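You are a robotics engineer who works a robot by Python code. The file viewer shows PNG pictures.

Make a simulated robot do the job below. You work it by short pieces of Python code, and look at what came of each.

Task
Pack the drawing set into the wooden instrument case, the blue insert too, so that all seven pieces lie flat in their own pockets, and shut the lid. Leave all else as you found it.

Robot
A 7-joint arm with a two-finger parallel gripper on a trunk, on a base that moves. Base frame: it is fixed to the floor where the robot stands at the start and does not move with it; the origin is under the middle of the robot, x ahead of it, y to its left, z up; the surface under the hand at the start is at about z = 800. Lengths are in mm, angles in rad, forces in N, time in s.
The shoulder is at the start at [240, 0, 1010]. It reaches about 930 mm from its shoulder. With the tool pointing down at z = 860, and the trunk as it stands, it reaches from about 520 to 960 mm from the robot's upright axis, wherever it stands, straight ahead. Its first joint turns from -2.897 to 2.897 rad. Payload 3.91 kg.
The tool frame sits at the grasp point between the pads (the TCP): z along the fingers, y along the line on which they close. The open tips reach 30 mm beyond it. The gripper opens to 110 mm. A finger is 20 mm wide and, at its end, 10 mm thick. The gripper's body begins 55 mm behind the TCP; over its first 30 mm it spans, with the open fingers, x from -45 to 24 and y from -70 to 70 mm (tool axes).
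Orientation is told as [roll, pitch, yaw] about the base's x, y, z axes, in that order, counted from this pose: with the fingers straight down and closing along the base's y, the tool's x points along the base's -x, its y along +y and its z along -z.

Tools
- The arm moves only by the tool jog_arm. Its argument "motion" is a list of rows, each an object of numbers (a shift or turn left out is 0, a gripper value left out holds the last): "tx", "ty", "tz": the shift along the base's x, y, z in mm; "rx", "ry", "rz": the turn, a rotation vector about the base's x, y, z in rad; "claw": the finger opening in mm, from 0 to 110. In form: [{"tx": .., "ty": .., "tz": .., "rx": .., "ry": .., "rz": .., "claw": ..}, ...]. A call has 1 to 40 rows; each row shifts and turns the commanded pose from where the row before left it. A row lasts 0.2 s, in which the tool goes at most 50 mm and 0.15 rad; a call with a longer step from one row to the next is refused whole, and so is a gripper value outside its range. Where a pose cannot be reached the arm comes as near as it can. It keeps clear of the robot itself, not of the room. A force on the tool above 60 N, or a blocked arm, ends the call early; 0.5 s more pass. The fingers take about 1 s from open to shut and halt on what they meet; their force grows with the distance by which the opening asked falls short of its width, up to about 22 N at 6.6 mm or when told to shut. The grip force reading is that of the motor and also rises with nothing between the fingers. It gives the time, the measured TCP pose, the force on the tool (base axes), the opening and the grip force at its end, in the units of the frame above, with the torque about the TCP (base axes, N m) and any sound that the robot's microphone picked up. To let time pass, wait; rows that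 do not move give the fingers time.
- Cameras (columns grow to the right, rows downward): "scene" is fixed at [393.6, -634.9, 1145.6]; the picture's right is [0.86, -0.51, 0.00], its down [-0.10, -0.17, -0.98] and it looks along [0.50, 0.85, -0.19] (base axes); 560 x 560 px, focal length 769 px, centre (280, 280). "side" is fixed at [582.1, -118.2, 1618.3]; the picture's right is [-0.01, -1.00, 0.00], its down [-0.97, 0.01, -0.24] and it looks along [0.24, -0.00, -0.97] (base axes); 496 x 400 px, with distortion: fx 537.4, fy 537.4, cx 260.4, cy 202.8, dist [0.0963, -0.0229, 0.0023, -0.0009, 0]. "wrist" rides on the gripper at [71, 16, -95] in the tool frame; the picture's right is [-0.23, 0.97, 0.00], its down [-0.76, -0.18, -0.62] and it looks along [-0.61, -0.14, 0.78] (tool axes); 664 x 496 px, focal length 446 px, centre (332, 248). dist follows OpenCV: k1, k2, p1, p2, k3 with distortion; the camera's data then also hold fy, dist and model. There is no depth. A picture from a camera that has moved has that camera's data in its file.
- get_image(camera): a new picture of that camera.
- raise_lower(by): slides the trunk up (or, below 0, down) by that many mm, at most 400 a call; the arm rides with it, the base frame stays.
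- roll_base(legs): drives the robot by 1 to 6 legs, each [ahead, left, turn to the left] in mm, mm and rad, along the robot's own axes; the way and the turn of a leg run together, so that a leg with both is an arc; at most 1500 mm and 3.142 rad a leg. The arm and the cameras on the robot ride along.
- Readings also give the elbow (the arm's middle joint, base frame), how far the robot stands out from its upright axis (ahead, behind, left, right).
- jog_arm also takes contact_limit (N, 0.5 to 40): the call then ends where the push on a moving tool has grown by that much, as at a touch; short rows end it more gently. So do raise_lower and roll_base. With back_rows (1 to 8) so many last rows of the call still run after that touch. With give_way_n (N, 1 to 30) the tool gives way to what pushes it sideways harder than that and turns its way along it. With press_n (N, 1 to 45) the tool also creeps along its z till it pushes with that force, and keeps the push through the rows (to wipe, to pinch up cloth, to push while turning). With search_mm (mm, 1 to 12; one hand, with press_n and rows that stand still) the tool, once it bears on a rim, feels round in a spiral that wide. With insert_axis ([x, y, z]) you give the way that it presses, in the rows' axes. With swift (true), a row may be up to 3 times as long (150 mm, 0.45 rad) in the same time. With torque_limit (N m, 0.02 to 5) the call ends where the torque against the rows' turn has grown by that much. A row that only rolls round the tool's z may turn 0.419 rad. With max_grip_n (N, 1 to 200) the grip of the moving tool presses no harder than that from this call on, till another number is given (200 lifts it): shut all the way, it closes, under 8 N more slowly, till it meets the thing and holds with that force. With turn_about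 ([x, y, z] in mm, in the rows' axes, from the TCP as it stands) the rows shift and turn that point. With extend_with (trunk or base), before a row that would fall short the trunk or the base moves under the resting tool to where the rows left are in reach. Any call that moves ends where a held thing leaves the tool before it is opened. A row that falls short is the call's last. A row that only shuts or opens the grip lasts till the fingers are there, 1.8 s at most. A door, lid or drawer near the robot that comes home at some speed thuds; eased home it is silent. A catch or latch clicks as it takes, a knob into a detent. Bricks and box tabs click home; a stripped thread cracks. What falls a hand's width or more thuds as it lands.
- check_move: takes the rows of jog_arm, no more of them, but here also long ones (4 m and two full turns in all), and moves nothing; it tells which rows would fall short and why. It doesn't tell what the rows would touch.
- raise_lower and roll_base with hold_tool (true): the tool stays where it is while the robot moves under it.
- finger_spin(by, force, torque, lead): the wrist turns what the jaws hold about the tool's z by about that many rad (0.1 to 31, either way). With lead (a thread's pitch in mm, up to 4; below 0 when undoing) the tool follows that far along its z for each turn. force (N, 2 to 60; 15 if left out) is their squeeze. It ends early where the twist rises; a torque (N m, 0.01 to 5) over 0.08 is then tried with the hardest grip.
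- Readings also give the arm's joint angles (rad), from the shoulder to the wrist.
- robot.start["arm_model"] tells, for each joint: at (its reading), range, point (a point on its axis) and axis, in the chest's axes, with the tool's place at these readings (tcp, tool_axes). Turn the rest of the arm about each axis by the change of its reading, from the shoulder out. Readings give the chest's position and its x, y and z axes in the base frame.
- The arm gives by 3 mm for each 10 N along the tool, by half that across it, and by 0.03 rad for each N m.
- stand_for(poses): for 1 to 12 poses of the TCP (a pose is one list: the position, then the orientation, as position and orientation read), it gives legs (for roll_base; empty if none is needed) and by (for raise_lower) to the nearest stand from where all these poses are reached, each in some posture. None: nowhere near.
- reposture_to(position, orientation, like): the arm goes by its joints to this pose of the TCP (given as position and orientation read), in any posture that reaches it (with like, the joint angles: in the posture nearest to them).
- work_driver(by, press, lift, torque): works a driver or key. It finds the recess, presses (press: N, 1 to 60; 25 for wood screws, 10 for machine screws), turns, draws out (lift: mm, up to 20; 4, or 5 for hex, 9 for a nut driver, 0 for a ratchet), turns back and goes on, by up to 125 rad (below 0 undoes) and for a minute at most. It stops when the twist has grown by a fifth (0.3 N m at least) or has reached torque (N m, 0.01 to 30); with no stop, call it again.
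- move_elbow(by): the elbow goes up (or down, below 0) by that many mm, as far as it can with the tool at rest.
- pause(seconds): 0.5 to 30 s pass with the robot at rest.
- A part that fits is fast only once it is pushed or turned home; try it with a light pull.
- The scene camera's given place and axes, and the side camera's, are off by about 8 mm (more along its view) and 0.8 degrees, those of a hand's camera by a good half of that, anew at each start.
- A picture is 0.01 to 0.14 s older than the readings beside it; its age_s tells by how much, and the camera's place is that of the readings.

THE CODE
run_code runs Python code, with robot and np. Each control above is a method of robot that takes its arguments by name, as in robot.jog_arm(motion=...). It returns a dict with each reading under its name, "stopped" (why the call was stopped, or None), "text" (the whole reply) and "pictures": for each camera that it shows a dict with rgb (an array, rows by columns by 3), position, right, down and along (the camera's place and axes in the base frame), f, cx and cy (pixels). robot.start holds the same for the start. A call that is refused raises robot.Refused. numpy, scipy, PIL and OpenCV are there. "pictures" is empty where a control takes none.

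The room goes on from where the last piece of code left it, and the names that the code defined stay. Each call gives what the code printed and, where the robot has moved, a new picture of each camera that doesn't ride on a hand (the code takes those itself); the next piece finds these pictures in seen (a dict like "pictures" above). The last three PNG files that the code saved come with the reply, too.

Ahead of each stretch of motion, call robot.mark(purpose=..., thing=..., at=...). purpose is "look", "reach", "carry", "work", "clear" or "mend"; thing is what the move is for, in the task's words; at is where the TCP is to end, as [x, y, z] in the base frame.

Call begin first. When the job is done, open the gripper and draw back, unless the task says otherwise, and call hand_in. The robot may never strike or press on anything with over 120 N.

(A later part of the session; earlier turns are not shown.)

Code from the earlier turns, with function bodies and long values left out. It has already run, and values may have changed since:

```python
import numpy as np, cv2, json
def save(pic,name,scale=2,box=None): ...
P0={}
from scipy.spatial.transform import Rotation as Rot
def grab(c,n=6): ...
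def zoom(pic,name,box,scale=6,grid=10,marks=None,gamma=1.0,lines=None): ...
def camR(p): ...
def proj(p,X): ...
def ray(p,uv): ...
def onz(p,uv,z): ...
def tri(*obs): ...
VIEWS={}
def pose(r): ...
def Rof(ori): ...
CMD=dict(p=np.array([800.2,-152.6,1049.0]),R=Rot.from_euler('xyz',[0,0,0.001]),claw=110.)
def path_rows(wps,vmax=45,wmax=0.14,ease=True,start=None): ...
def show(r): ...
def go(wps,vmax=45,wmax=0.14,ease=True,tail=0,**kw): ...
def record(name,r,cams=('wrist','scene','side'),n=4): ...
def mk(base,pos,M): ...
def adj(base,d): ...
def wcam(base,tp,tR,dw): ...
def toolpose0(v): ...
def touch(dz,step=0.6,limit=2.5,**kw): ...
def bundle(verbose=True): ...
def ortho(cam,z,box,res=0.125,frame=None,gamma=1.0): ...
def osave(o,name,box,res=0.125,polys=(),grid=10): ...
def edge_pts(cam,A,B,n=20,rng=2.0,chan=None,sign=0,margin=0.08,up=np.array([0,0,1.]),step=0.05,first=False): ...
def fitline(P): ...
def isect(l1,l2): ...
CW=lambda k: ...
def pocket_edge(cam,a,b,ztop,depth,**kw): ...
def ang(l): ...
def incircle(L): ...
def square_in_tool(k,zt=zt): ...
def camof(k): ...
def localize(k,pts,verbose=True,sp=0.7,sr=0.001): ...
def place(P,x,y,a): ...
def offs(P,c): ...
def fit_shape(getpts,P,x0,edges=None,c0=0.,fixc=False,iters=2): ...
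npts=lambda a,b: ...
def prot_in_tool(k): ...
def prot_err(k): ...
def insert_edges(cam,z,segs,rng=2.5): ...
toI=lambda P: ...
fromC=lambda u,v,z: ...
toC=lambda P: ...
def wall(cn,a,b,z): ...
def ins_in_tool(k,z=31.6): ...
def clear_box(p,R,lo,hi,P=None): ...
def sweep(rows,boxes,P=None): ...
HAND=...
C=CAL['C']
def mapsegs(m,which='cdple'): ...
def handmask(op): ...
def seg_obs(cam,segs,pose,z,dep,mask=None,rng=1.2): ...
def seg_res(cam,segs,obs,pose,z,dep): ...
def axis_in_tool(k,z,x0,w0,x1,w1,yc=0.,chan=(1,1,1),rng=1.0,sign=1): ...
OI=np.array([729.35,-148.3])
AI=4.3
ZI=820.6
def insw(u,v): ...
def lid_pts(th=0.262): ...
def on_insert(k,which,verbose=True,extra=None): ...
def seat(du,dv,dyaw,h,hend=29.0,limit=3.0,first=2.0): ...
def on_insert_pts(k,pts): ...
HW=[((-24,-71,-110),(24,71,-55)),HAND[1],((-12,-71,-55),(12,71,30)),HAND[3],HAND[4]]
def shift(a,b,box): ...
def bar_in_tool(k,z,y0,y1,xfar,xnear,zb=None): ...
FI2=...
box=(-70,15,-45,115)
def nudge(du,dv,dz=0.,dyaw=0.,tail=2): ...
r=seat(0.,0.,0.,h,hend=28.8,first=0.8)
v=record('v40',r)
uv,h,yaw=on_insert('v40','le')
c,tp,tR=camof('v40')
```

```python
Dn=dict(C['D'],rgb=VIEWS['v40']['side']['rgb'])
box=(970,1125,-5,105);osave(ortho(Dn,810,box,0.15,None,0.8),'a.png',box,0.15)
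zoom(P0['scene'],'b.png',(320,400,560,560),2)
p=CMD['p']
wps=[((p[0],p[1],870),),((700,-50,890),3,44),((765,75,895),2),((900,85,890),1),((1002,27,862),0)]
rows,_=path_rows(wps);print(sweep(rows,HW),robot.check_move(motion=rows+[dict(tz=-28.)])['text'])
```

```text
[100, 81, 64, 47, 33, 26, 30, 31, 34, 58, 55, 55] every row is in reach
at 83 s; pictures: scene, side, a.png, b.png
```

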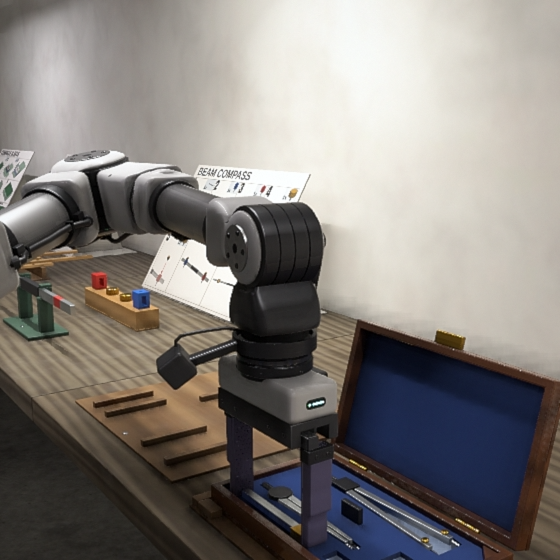

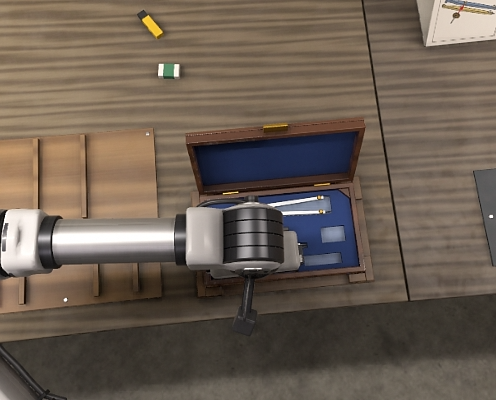

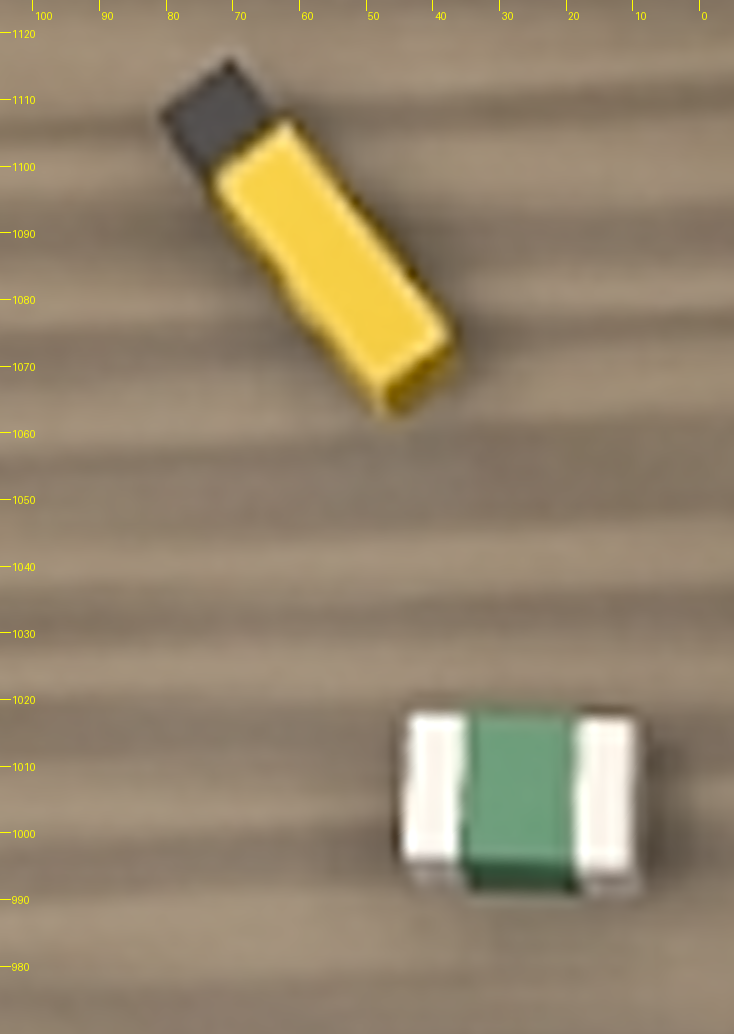

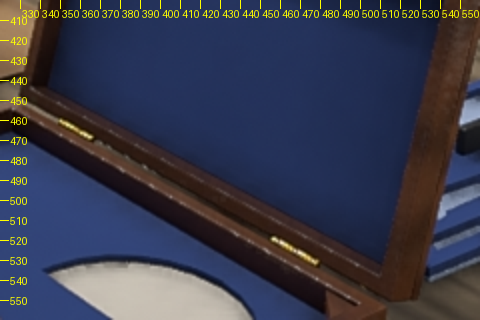

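```python
robot.mark(purpose='clear',thing='ruling pen',at=[681,-109,870])
r=robot.jog_arm(motion=[dict(tz=0.3,claw=103.),dict(tz=0.)]);CMD['claw']=103.;CMD['p'][2]+=0.3
robot.mark(purpose='reach',thing='eraser',at=[1006.5,27,834])
p=CMD['p']
wps=[((p[0],p[1],872),),((690,-80,886),4,103),((765,75,895),2,46),((900,85,890),0),((1000,32,875),-1),((1006.5,27,860),-1)]
rows,_=path_rows(wps);sw=sweep(rows,HW);print(sw)
if min(sw)>15:
    r=go(wps,tail=2)
    v=record('v41',r); v=record('v41',r); save(v['wrist'],'a.png',2)
    zoom(v['scene'],'b.png',(210,450,490,560),4.7,gamma=0.6)
    zoom(v['wrist'],'c.png',(270,110,420,230),8,gamma=1.0)
```

```text
[101, 81, 60, 45, 32, 25, 30, 32, 37, 63, 61, 61]
t 87.0 pos [1005.5, 25.9, 860.2] cmd [1006.5   27.   860. ] ori [-0.002, 0.002, -0.015] cmd [0.0, 0.0, -0.017] F [-0.3, 0.0, 0.3] T [0.03, 0.0, -0.04] open 46.1 gf 0.1 stop None
  q [-0.689, 1.656, 1.524, 1.292, 1.499, 1.641, 2.552] elbow [687.8, 204.0, 1036.6] chest [291.8, 1.2, 1007.0] []
v41 sd [np.float64(5.0), np.float64(0.6), np.float64(0.6)] campos [934.5  44.4 955. ]
v41 sd [np.float64(1.2), np.float64(0.6), np.float64(0.6)] campos [934.5  44.4 955. ]
at 87 s; pictures: scene, side, a.png, b.png, c.png
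```

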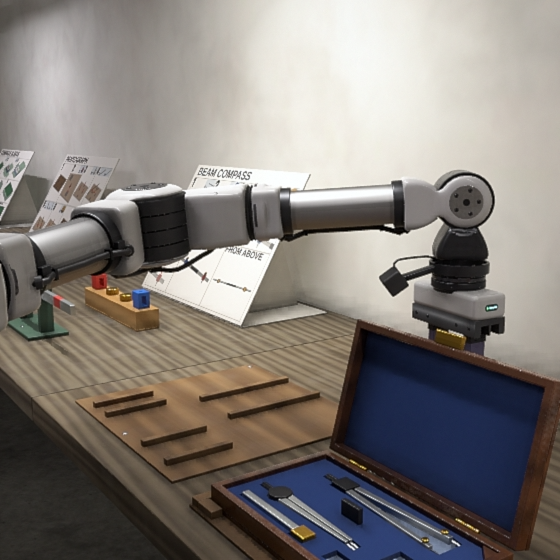

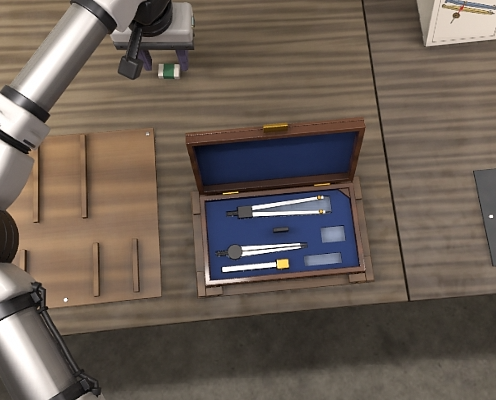

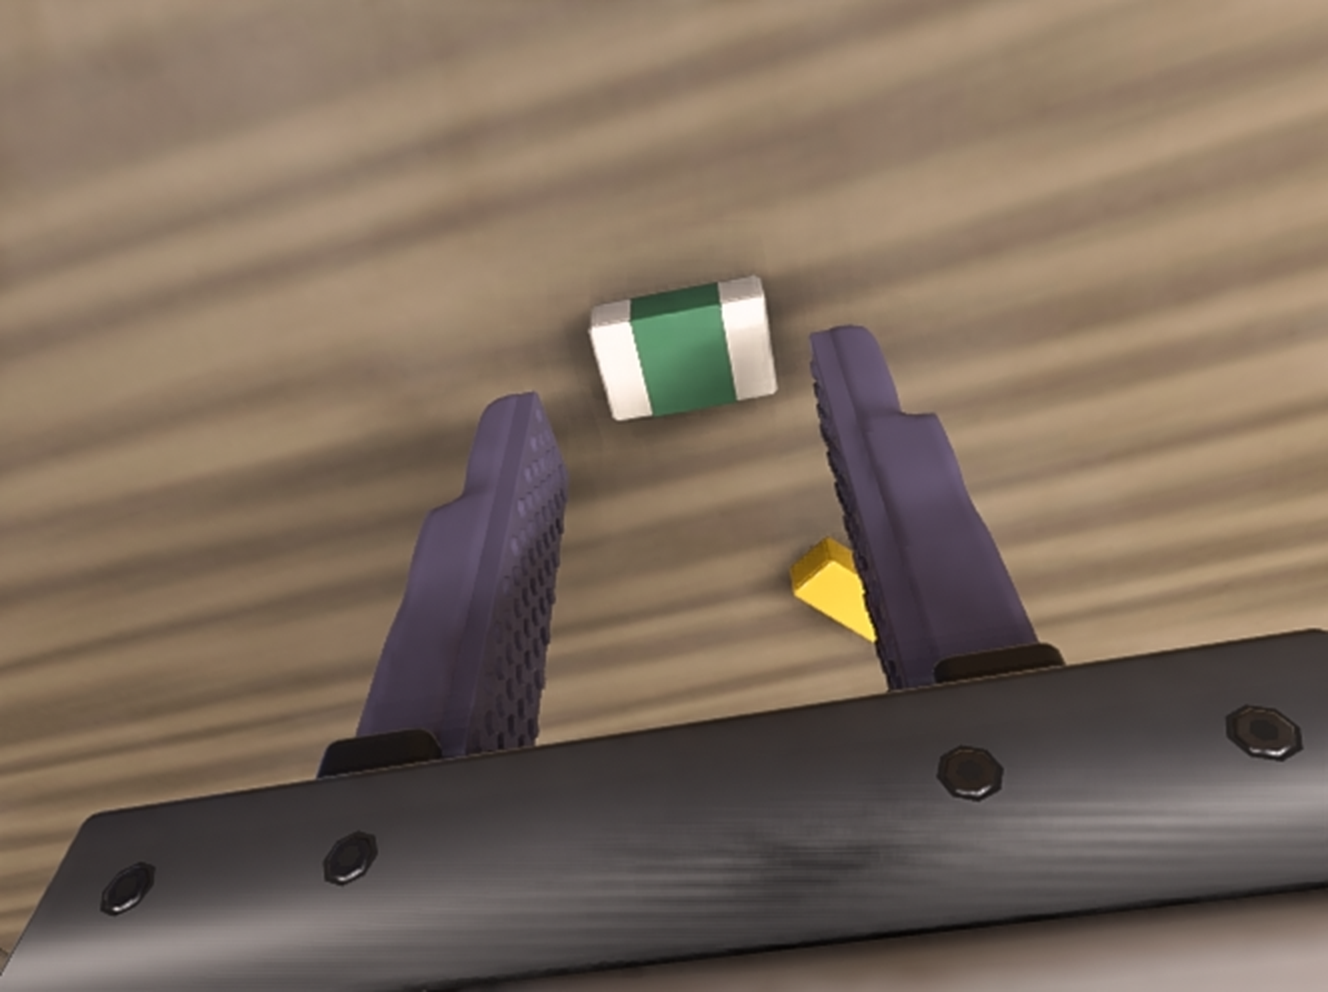

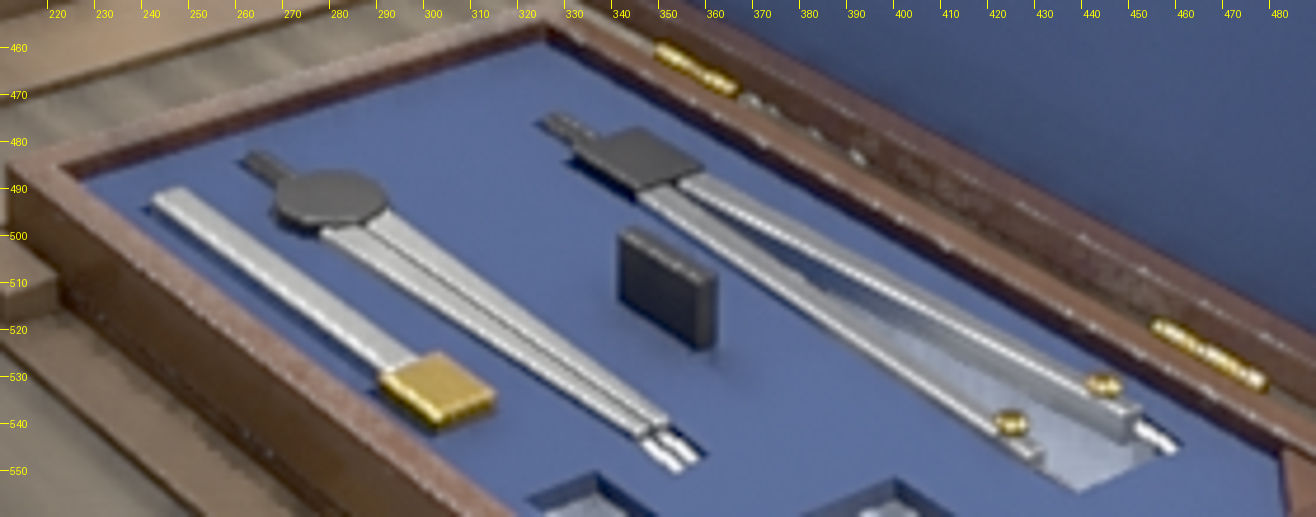

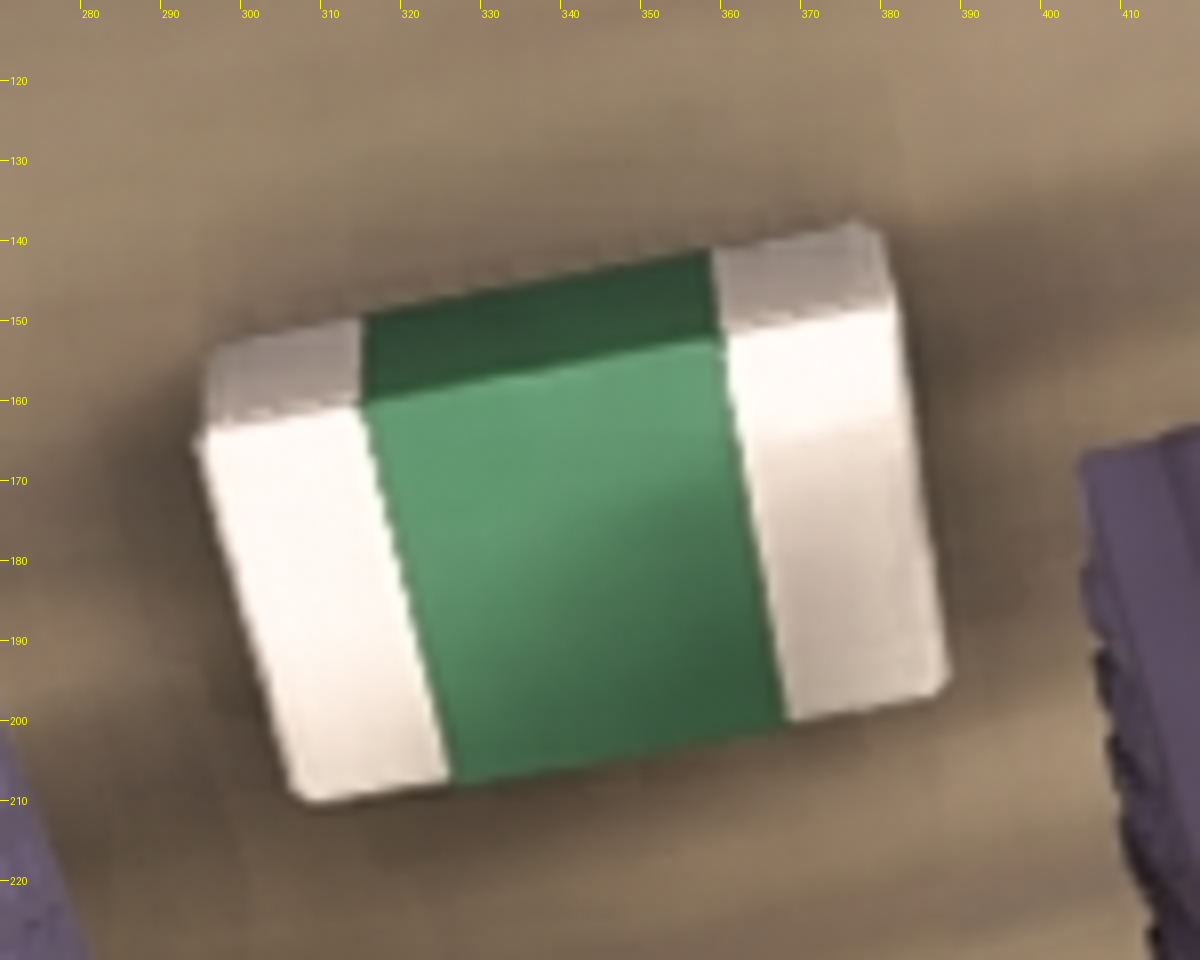

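```python
c,tp,tR=camof('v41');print(tp)
top=[(315.2,160.7),(360.4,152),(368.6,200.3),(326.4,208.3)];bot=[(315.2,149.3),(359,141)]
for z in (809,809.5,810,811):
    q=onz(CW('v41'),top,tp[2]-z);print(z,q[:,:2].round(2).tolist())
for z in (799.5,800,800.5): print('bottom',z,onz(CW('v41'),bot,tp[2]-z)[:,:2].round(2).tolist())
print(onz(CW('v41'),[(294.3,164),(382,148),(389,196.5),(307,211)],tp[2]-809.7))
print(onz(c,[(397.5,295),(416.7,280.5),(415,269),(395,285)],np.array([808,808,800,800])))
```

```text
[1005.69   26.67  860.04]
809 [[7.78, -7.96], [7.37, 9.69], [-14.66, 8.89], [-14.47, -8.89]]
809.5 [[8.03, -7.89], [7.62, 9.71], [-14.34, 8.92], [-14.15, -8.81]]
810 [[8.27, -7.81], [7.87, 9.73], [-14.02, 8.94], [-13.83, -8.73]]
811 [[8.77, -7.66], [8.37, 9.76], [-13.38, 8.98], [-13.2, -8.57]]
bottom 799.5 [[7.98, -8.14], [7.45, 9.68]]
bottom 800 [[8.21, -8.07], [7.69, 9.69]]
bottom 800.5 [[8.44, -8.0], [7.92, 9.71]]
[[  8.61 -16.05  50.34]
 [  7.46  17.94  50.34]
 [-14.33  17.32  50.34]
 [-13.47 -16.94  50.34]]
[[1078.03   38.35  808.  ]
 [1070.78   48.7   808.  ]
 [1070.59   49.13  800.  ]
 [1078.76   37.93  800.  ]]
at 87 s; pictures: none, as the robot has not moved
```

```python
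p=CMD['p']
r=go([((p[0]+2.6,p[1]+0.4,843),-2.65),((p[0]+2.6,p[1]+0.4,833.8),-2.65)],vmax=14,tail=1)
if not r['stopped'] and abs(r['ft_force'][2])<2.5:
    r=robot.jog_arm(motion=[dict(claw=24.),dict(tz=0.),dict(tz=0.),dict(tz=0.)]);CMD['claw']=24.;show(r)
v=record('v42',r); v=record('v42',r); c,tp,tR=camof('v42');print(tp)
ze=tp[2]-809.7
box2=(-25,25,-30,30);osave(ortho(CW('v42'),ze,box2,0.06,None,1.0),'c.png',box2,0.06,grid=5)
zoom(v['wrist'],'a.png',(260,130,430,270),7,gamma=1.0)
```

```text
t 88.2 pos [1009.4, 27.4, 833.0] cmd [1009.1   27.4  833.8] ori [-0.001, 0.001, -0.04] cmd [0.0, 0.0, -0.046] F [0.0, -0.4, 0.3] T [-0.01, -0.02, -0.01] open 46.1 gf 0.0 stop None
  q [-0.684, 1.621, 1.552, 1.281, 1.525, 1.604, 2.585] elbow [689.6, 201.5, 1022.9] chest [291.9, 1.2, 1007.0] []
t 89.6 pos [1009.3, 27.4, 833.1] cmd [1009.1   27.4  833.8] ori [-0.001, 0.001, -0.04] cmd [0.0, 0.0, -0.046] F [0.7, 0.2, 0.0] T [-0.01, -0.03, -0.01] open 33.1 gf 19.5 stop None
  q [-0.684, 1.621, 1.552, 1.283, 1.525, 1.604, 2.585] elbow [689.6, 201.5, 1022.9] chest [291.9, 1.2, 1007.0] []
v42 sd [np.float64(2.7), np.float64(0.6), np.float64(0.6)] campos [939.1  46.5 928.1]
v42 sd [np.float64(6.1), np.float64(0.6), np.float64(0.6)] campos [939.1  46.5 928.1]
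[1009.22   27.39  833.32]
at 90 s; pictures: scene, side, c.png, a.png
```

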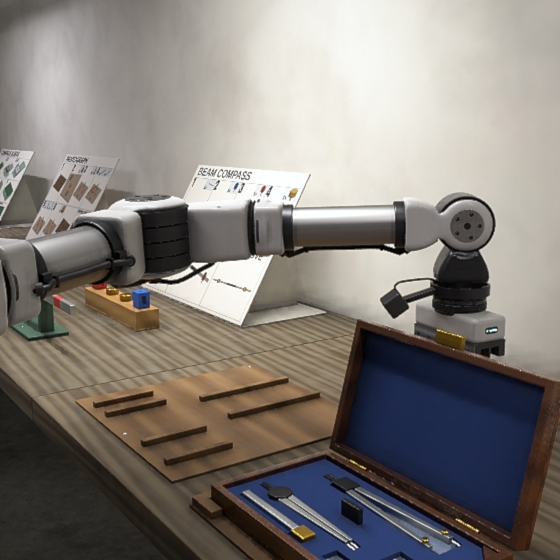

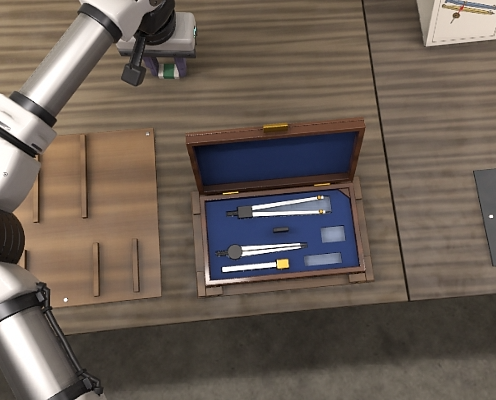

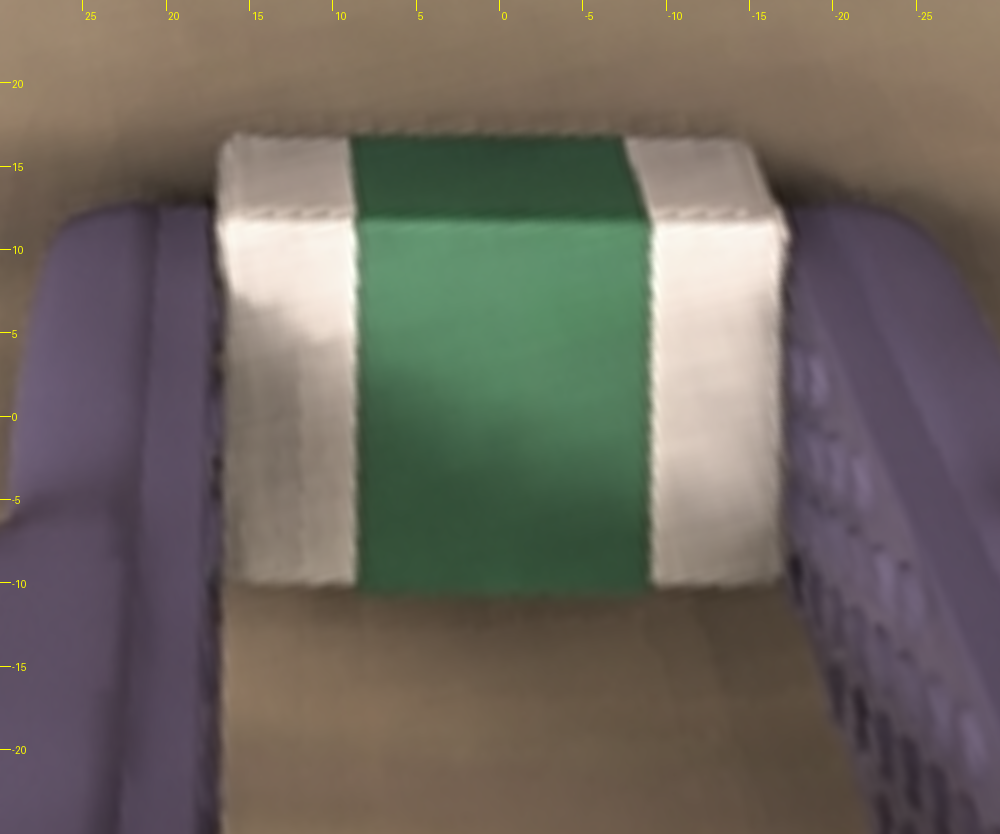

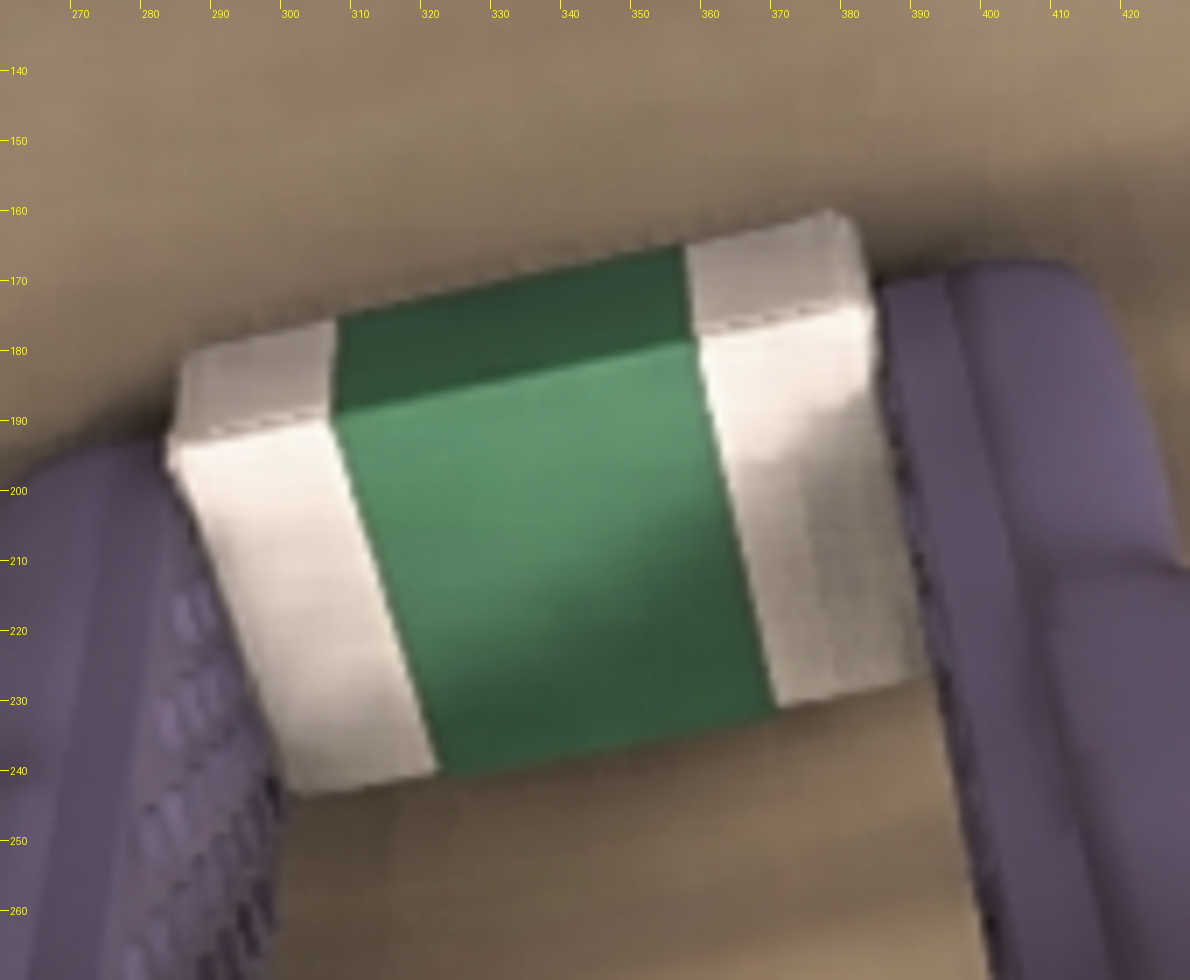

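```python
t=insw(-7.35,-77.75);print(t)
p=CMD['p']
wps=[((p[0],p[1],850),),((985,42,878),-2),((895,75,888),0),((765,55,890),3),((722,-60,886),4.3),((t[0]-1,t[1]+20,880),4.3),((t[0],t[1],866),4.3),((t[0],t[1],858),4.3)]
HM=[HAND[0],HAND[1],((-12,-35,-55),(12,35,34)),HAND[3],HAND[4]]
rows,_=path_rows(wps);sw=sweep(rows+[dict(tz=-8)],HM);ck=robot.check_move(motion=rows+[dict(tz=-9.)])['text'];print(sw,ck)
if min(sw)>15 and 'every row' in ck:
    robot.mark(purpose='carry',thing='eraser',at=[t[0],t[1],850.6])
    r=go(wps,tail=2)
    v=record('v43',r); v=record('v43',r); save(v['wrist'],'a.png',2)
    uv,h,yaw=on_insert('v43','l')
    c,tp,tR=camof('v43')
    box=(-65,25,-115,-20);osave(ortho(c,ZI,box,0.09,FI2,0.6),'b.png',box,0.09,grid=5)
    print(tp,place([tp[:2]-OI],0,0,-AI))
```

```text
[ 727.85 -226.38]
[66, 63, 66, 50, 34, 29, 27, 29, 31, 39, 53, 61, 63, 62, 56, 54] every row is in reach
t 93.3 pos [728.2, -228.2, 856.3] cmd [ 727.85 -226.38  858.  ] ori [0.0, 0.0, 0.073] cmd [0.0, 0.0, 0.075] F [0.3, -0.4, -0.7] T [-0.02, 0.01, 0.03] open 33.1 gf 20.0 stop None
  q [-0.483, 1.789, 1.517, 2.131, 1.36, 1.501, 1.424] elbow [716.6, 131.8, 1078.5] chest [292.0, 0.5, 1000.4] []
v43 sd [np.float64(3.0), np.float64(0.6), np.float64(0.6)] campos [ 654.6 -217.7  951.8]
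v43 sd [np.float64(6.1), np.float64(0.6), np.float64(0.6)] campos [ 654.6 -217.7  951.8]
v43 tcp [ 727.58 -227.67  857.06] insert seen at [ 729.53 -147.88    4.51  821.19] sd [0.13 0.08 0.1  0.24] n 48 med 0.051 
   => u,v [ -8.22 -79.39] h 35.87 yaw -0.3
[ 727.58 -227.67  857.06] [[ -7.72 -79.02]]
at 93 s; pictures: scene, side, a.png, b.png
```

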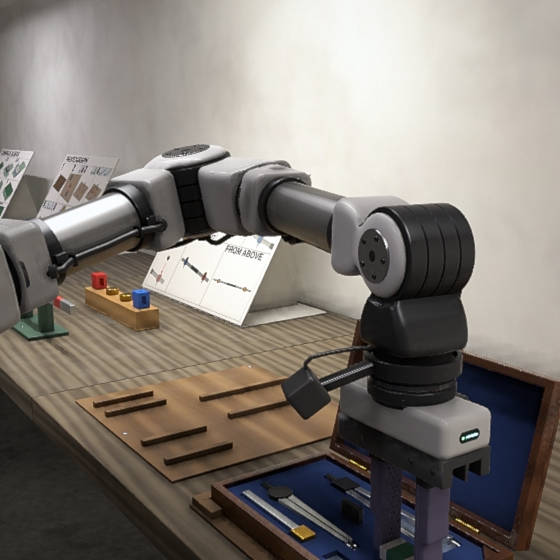

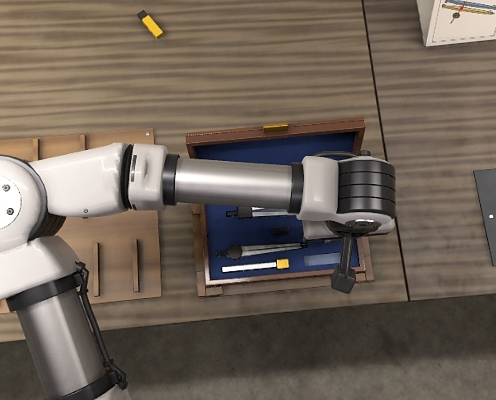

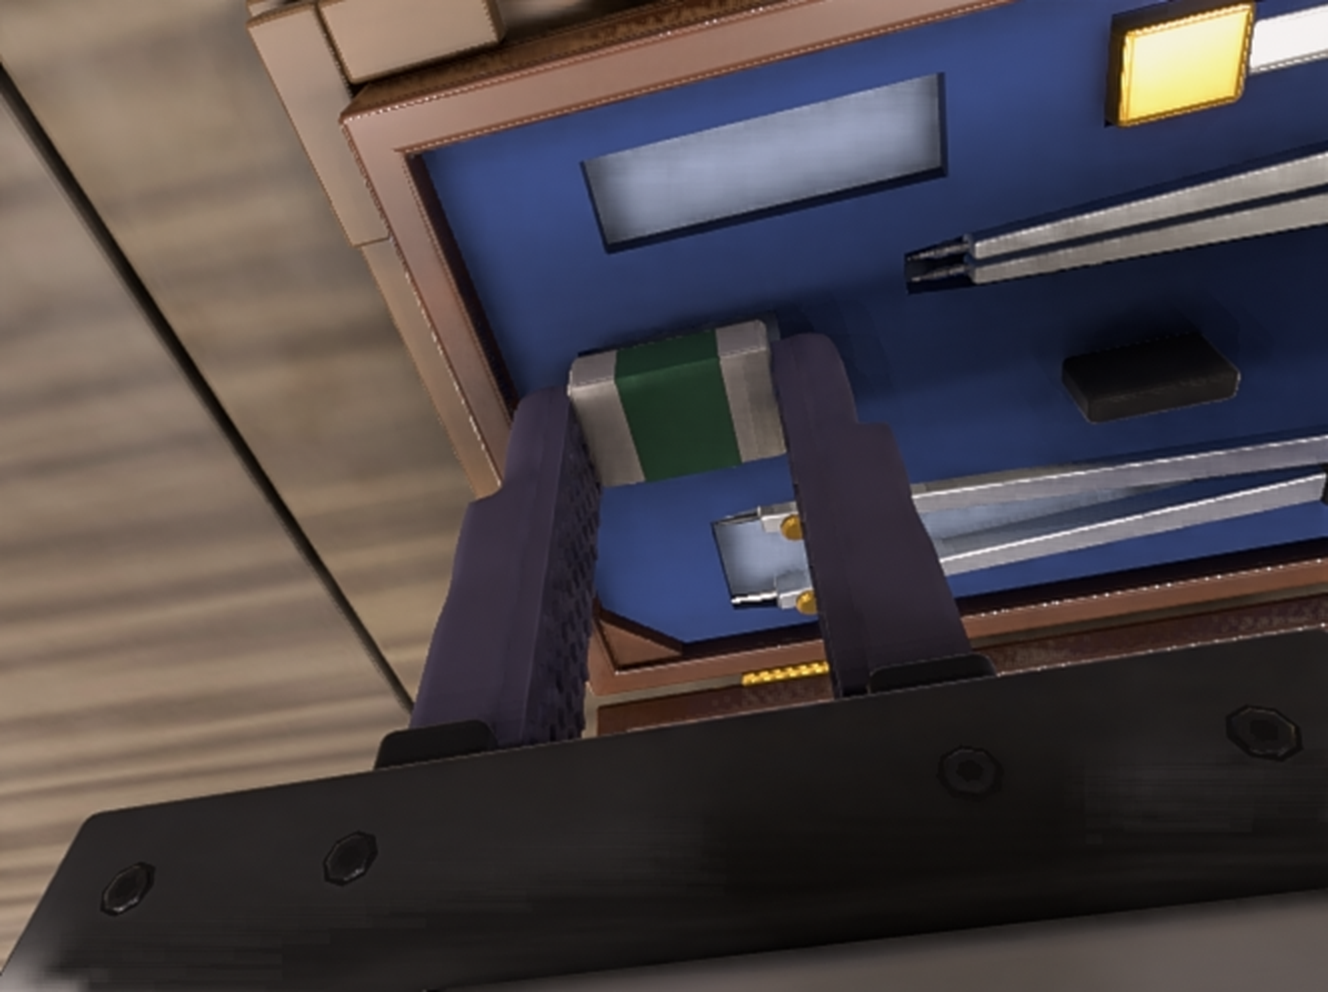

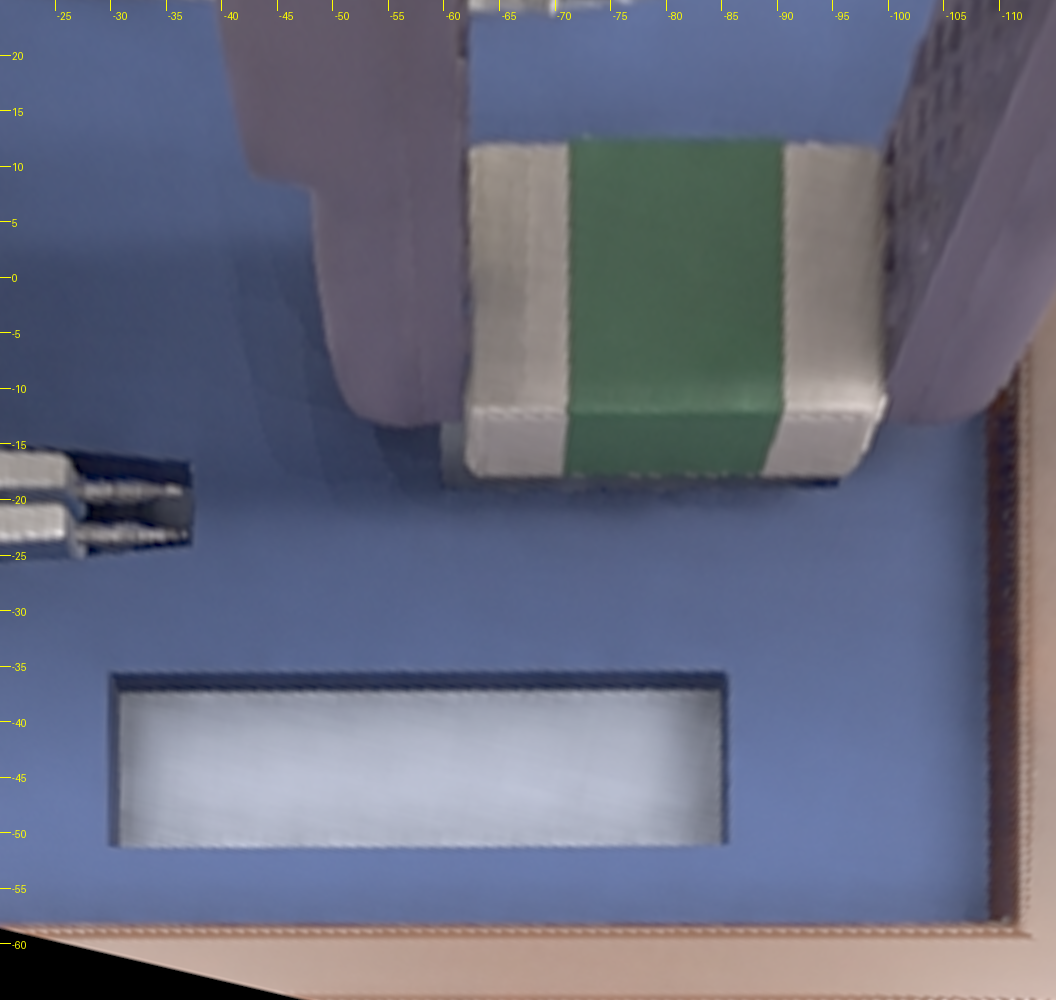

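```python
r=nudge(0.8,1.5,-1.3,0.2)
v=record('v44',r,cams=('wrist',))
uv,h,yaw=on_insert('v44','l')
c,tp,tR=camof('v44')
osave(ortho(c,ZI,box,0.09,FI2,0.5),'b.png',box,0.09,grid=5)
```

```text
t 94.0 pos [729.0, -226.6, 856.0] cmd [ 728.54 -224.83  856.7 ] ori [0.001, -0.001, 0.082] cmd [0.0, 0.0, 0.079] F [-0.1, 0.6, 0.6] T [0.02, -0.01, 0.03] open 33.1 gf 19.6 stop None
  q [-0.489, 1.787, 1.52, 2.131, 1.361, 1.499, 1.421] elbow [713.2, 135.9, 1078.6] chest [292.0, 0.5, 1000.4] []
[-0.23, -0.12, 0.09]
v44 sd [np.float64(3.8)] campos [ 655.9 -216.2  951. ]
v44 tcp [ 728.53 -225.93  856.26] insert seen at [ 729.32 -147.87    4.45  821.63] sd [0.12 0.08 0.09 0.21] n 48 med 0.052 
   => u,v [ -6.84 -77.76] h 34.63 yaw 0.15
at 94 s; pictures: scene, side, b.png
```

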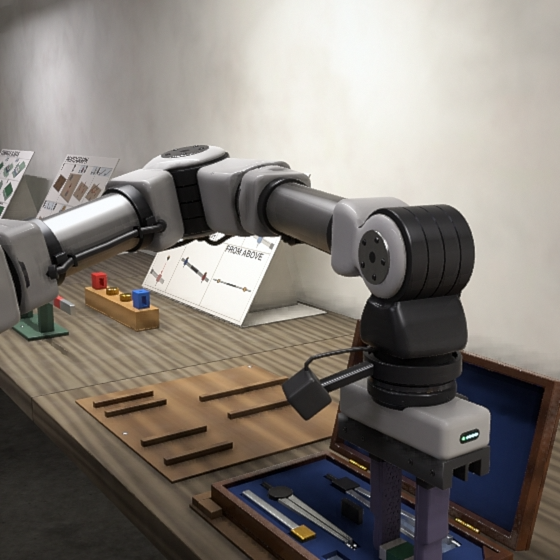

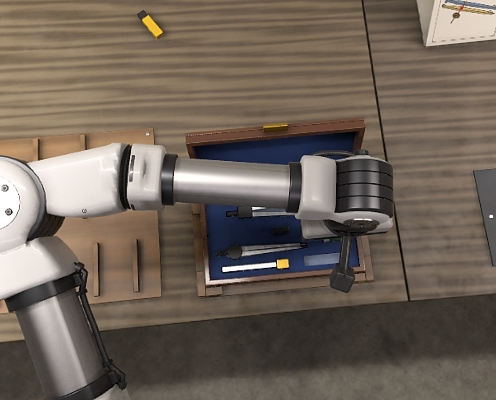

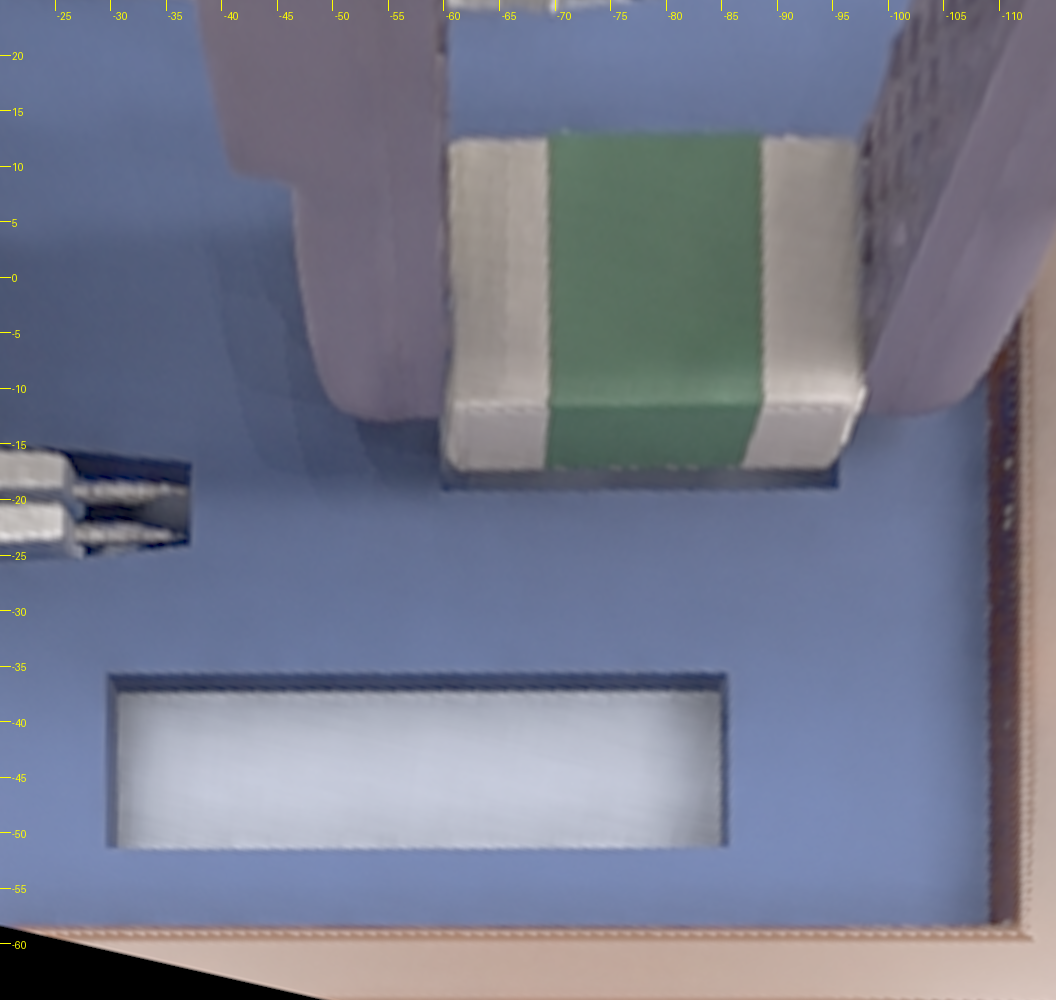

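```python
r=seat(-0.5,0.,-0.1,h,hend=28.6,first=0.5)
v=record('v45',r);VIEWS['v45']['loaded']=True
uv,h,yaw=on_insert('v45','l')
c,tp,tR=camof('v45')
osave(ortho(c,ZI,box,0.09,FI2,0.5),'b.png',box,0.09,grid=5)
```

```text
t 96.1 pos [728.6, -224.7, 853.7] cmd [ 728.04 -224.86  853.7 ] ori [0.001, -0.001, 0.082] cmd [0.0, 0.0, 0.077] F [0.7, -0.9, -0.6] T [0.0, 0.0, 0.0] open 33.1 gf 19.6 stop stopped in row 8: the force on the tool changed by as much as was asked; the commanded pose now lies on the row's line, as far along as the tool got
  q [-0.49, 1.784, 1.525, 2.135, 1.368, 1.496, 1.421] elbow [715.5, 136.7, 1080.1] chest [292.0, 0.5, 1000.3] []
v45 sd [np.float64(3.4), np.float64(0.6), np.float64(0.6)] campos [ 656.1 -215.8  949.2]
v45 tcp [ 728.49 -225.31  854.03] insert seen at [ 729.64 -147.96    4.38  822.22] sd [0.12 0.08 0.09 0.2 ] n 48 med 0.049 
   => u,v [ -7.05 -77.04] h 31.8 yaw 0.24
at 96 s; pictures: scene, side, b.png
```

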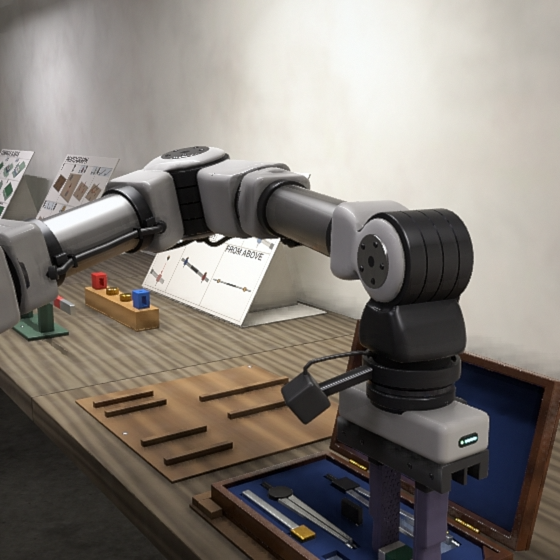

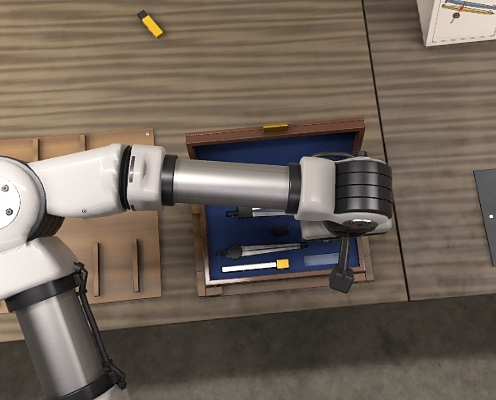

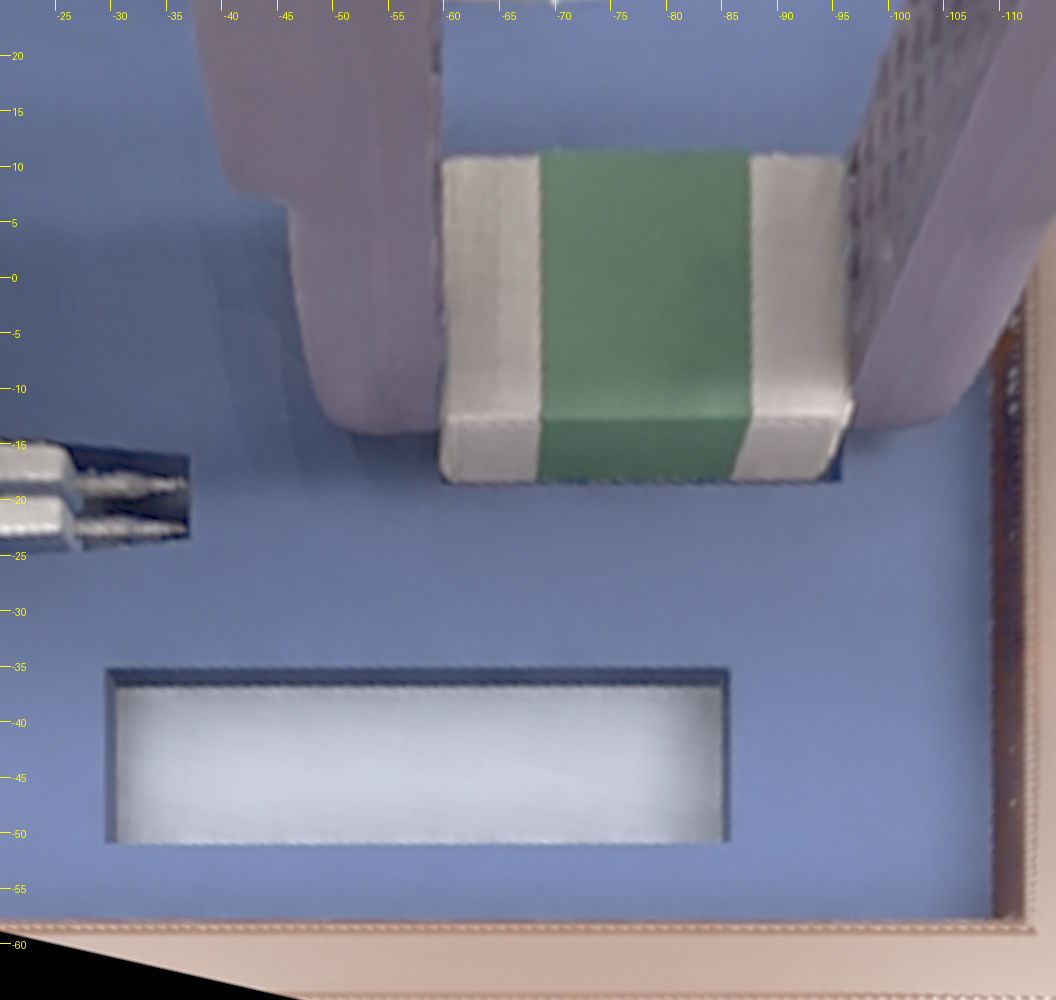

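```python
r=nudge(-0.2,-0.8,-0.5,0.,tail=3)
v=record('v46',r,cams=('wrist',));VIEWS['v46']['loaded']=True
uv,h,yaw=on_insert('v46','l')
c,tp,tR=camof('v46')
osave(ortho(c,ZI,box,0.09,FI2,0.5),'b.png',box,0.09,grid=5)
```

```text
t 96.9 pos [728.4, -225.8, 853.6] cmd [ 727.9  -225.68  853.2 ] ori [0.001, -0.001, 0.082] cmd [0.0, 0.0, 0.077] F [0.0, 0.6, -0.2] T [0.03, -0.03, -0.04] open 33.1 gf 19.4 stop None
  q [-0.487, 1.784, 1.527, 2.135, 1.37, 1.494, 1.417] elbow [717.7, 133.2, 1079.7] chest [292.0, 0.5, 1000.3] []
[0.44, 0.32, 0.08]
v46 sd [np.float64(3.6)] campos [ 655.4 -217.1  946.8]
v46 tcp [ 727.97 -226.44  852.72] insert seen at [ 729.11 -148.38    4.26  822.11] sd [0.12 0.08 0.1  0.2 ] n 48 med 0.047 
   => u,v [ -6.94 -77.76] h 30.61 yaw 0.36
at 97 s; pictures: scene, side, b.png
```

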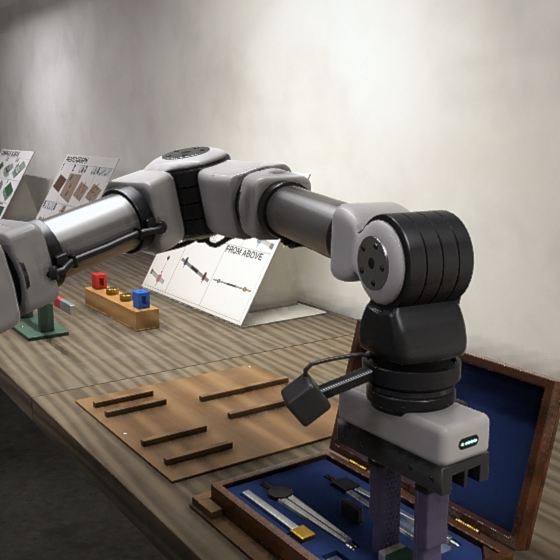

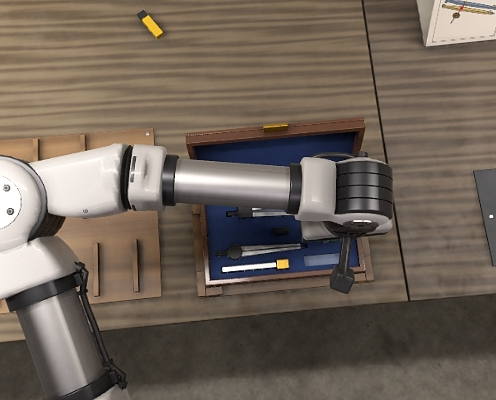

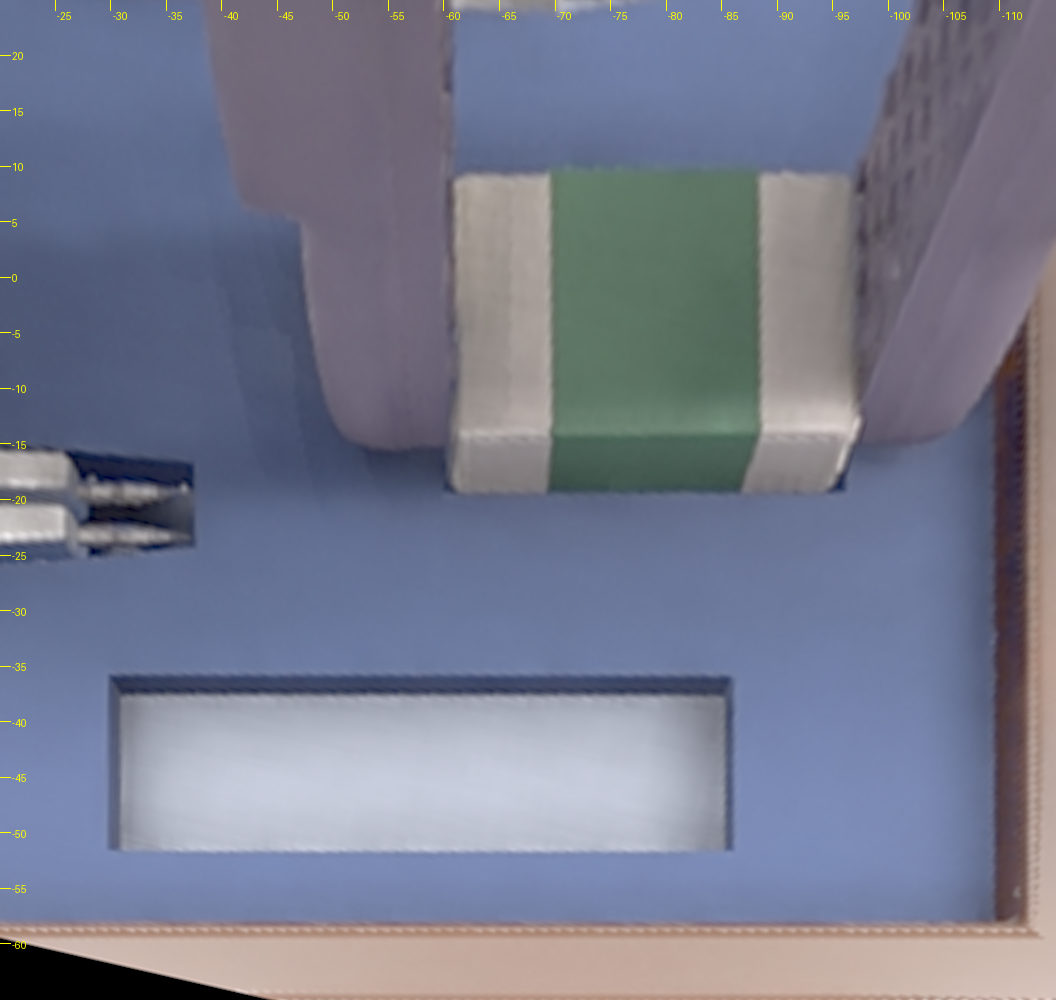

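```python
r=seat(0,0,0,32.3,hend=28.6,first=0.5)
v=record('v47',r)
VIEWS['v47']['loaded']=bool(r['stopped'])
save(v['wrist']['rgb'],'w47.png') if False else None
```

```text
t 98.5 pos [727.9, -226.0, 851.0] cmd [ 727.9  -225.68  851.  ] ori [0.001, -0.001, 0.082] cmd [0.0, 0.0, 0.077] F [0.4, 0.1, 0.2] T [0.0, 0.02, 0.0] open 33.1 gf 19.3 stop stopped in row 5: the force on the tool changed by as much as was asked; the commanded pose now lies on the row's line, as far along as the tool got
  q [-0.487, 1.782, 1.531, 2.135, 1.374, 1.492, 1.417] elbow [719.9, 137.5, 1076.9] chest [292.0, 0.5, 1000.3] []
v47 sd [np.float64(3.0), np.float64(0.6), np.float64(0.6)] campos [ 655.1 -217.   945.1]
at 99 s; pictures: scene, side
```

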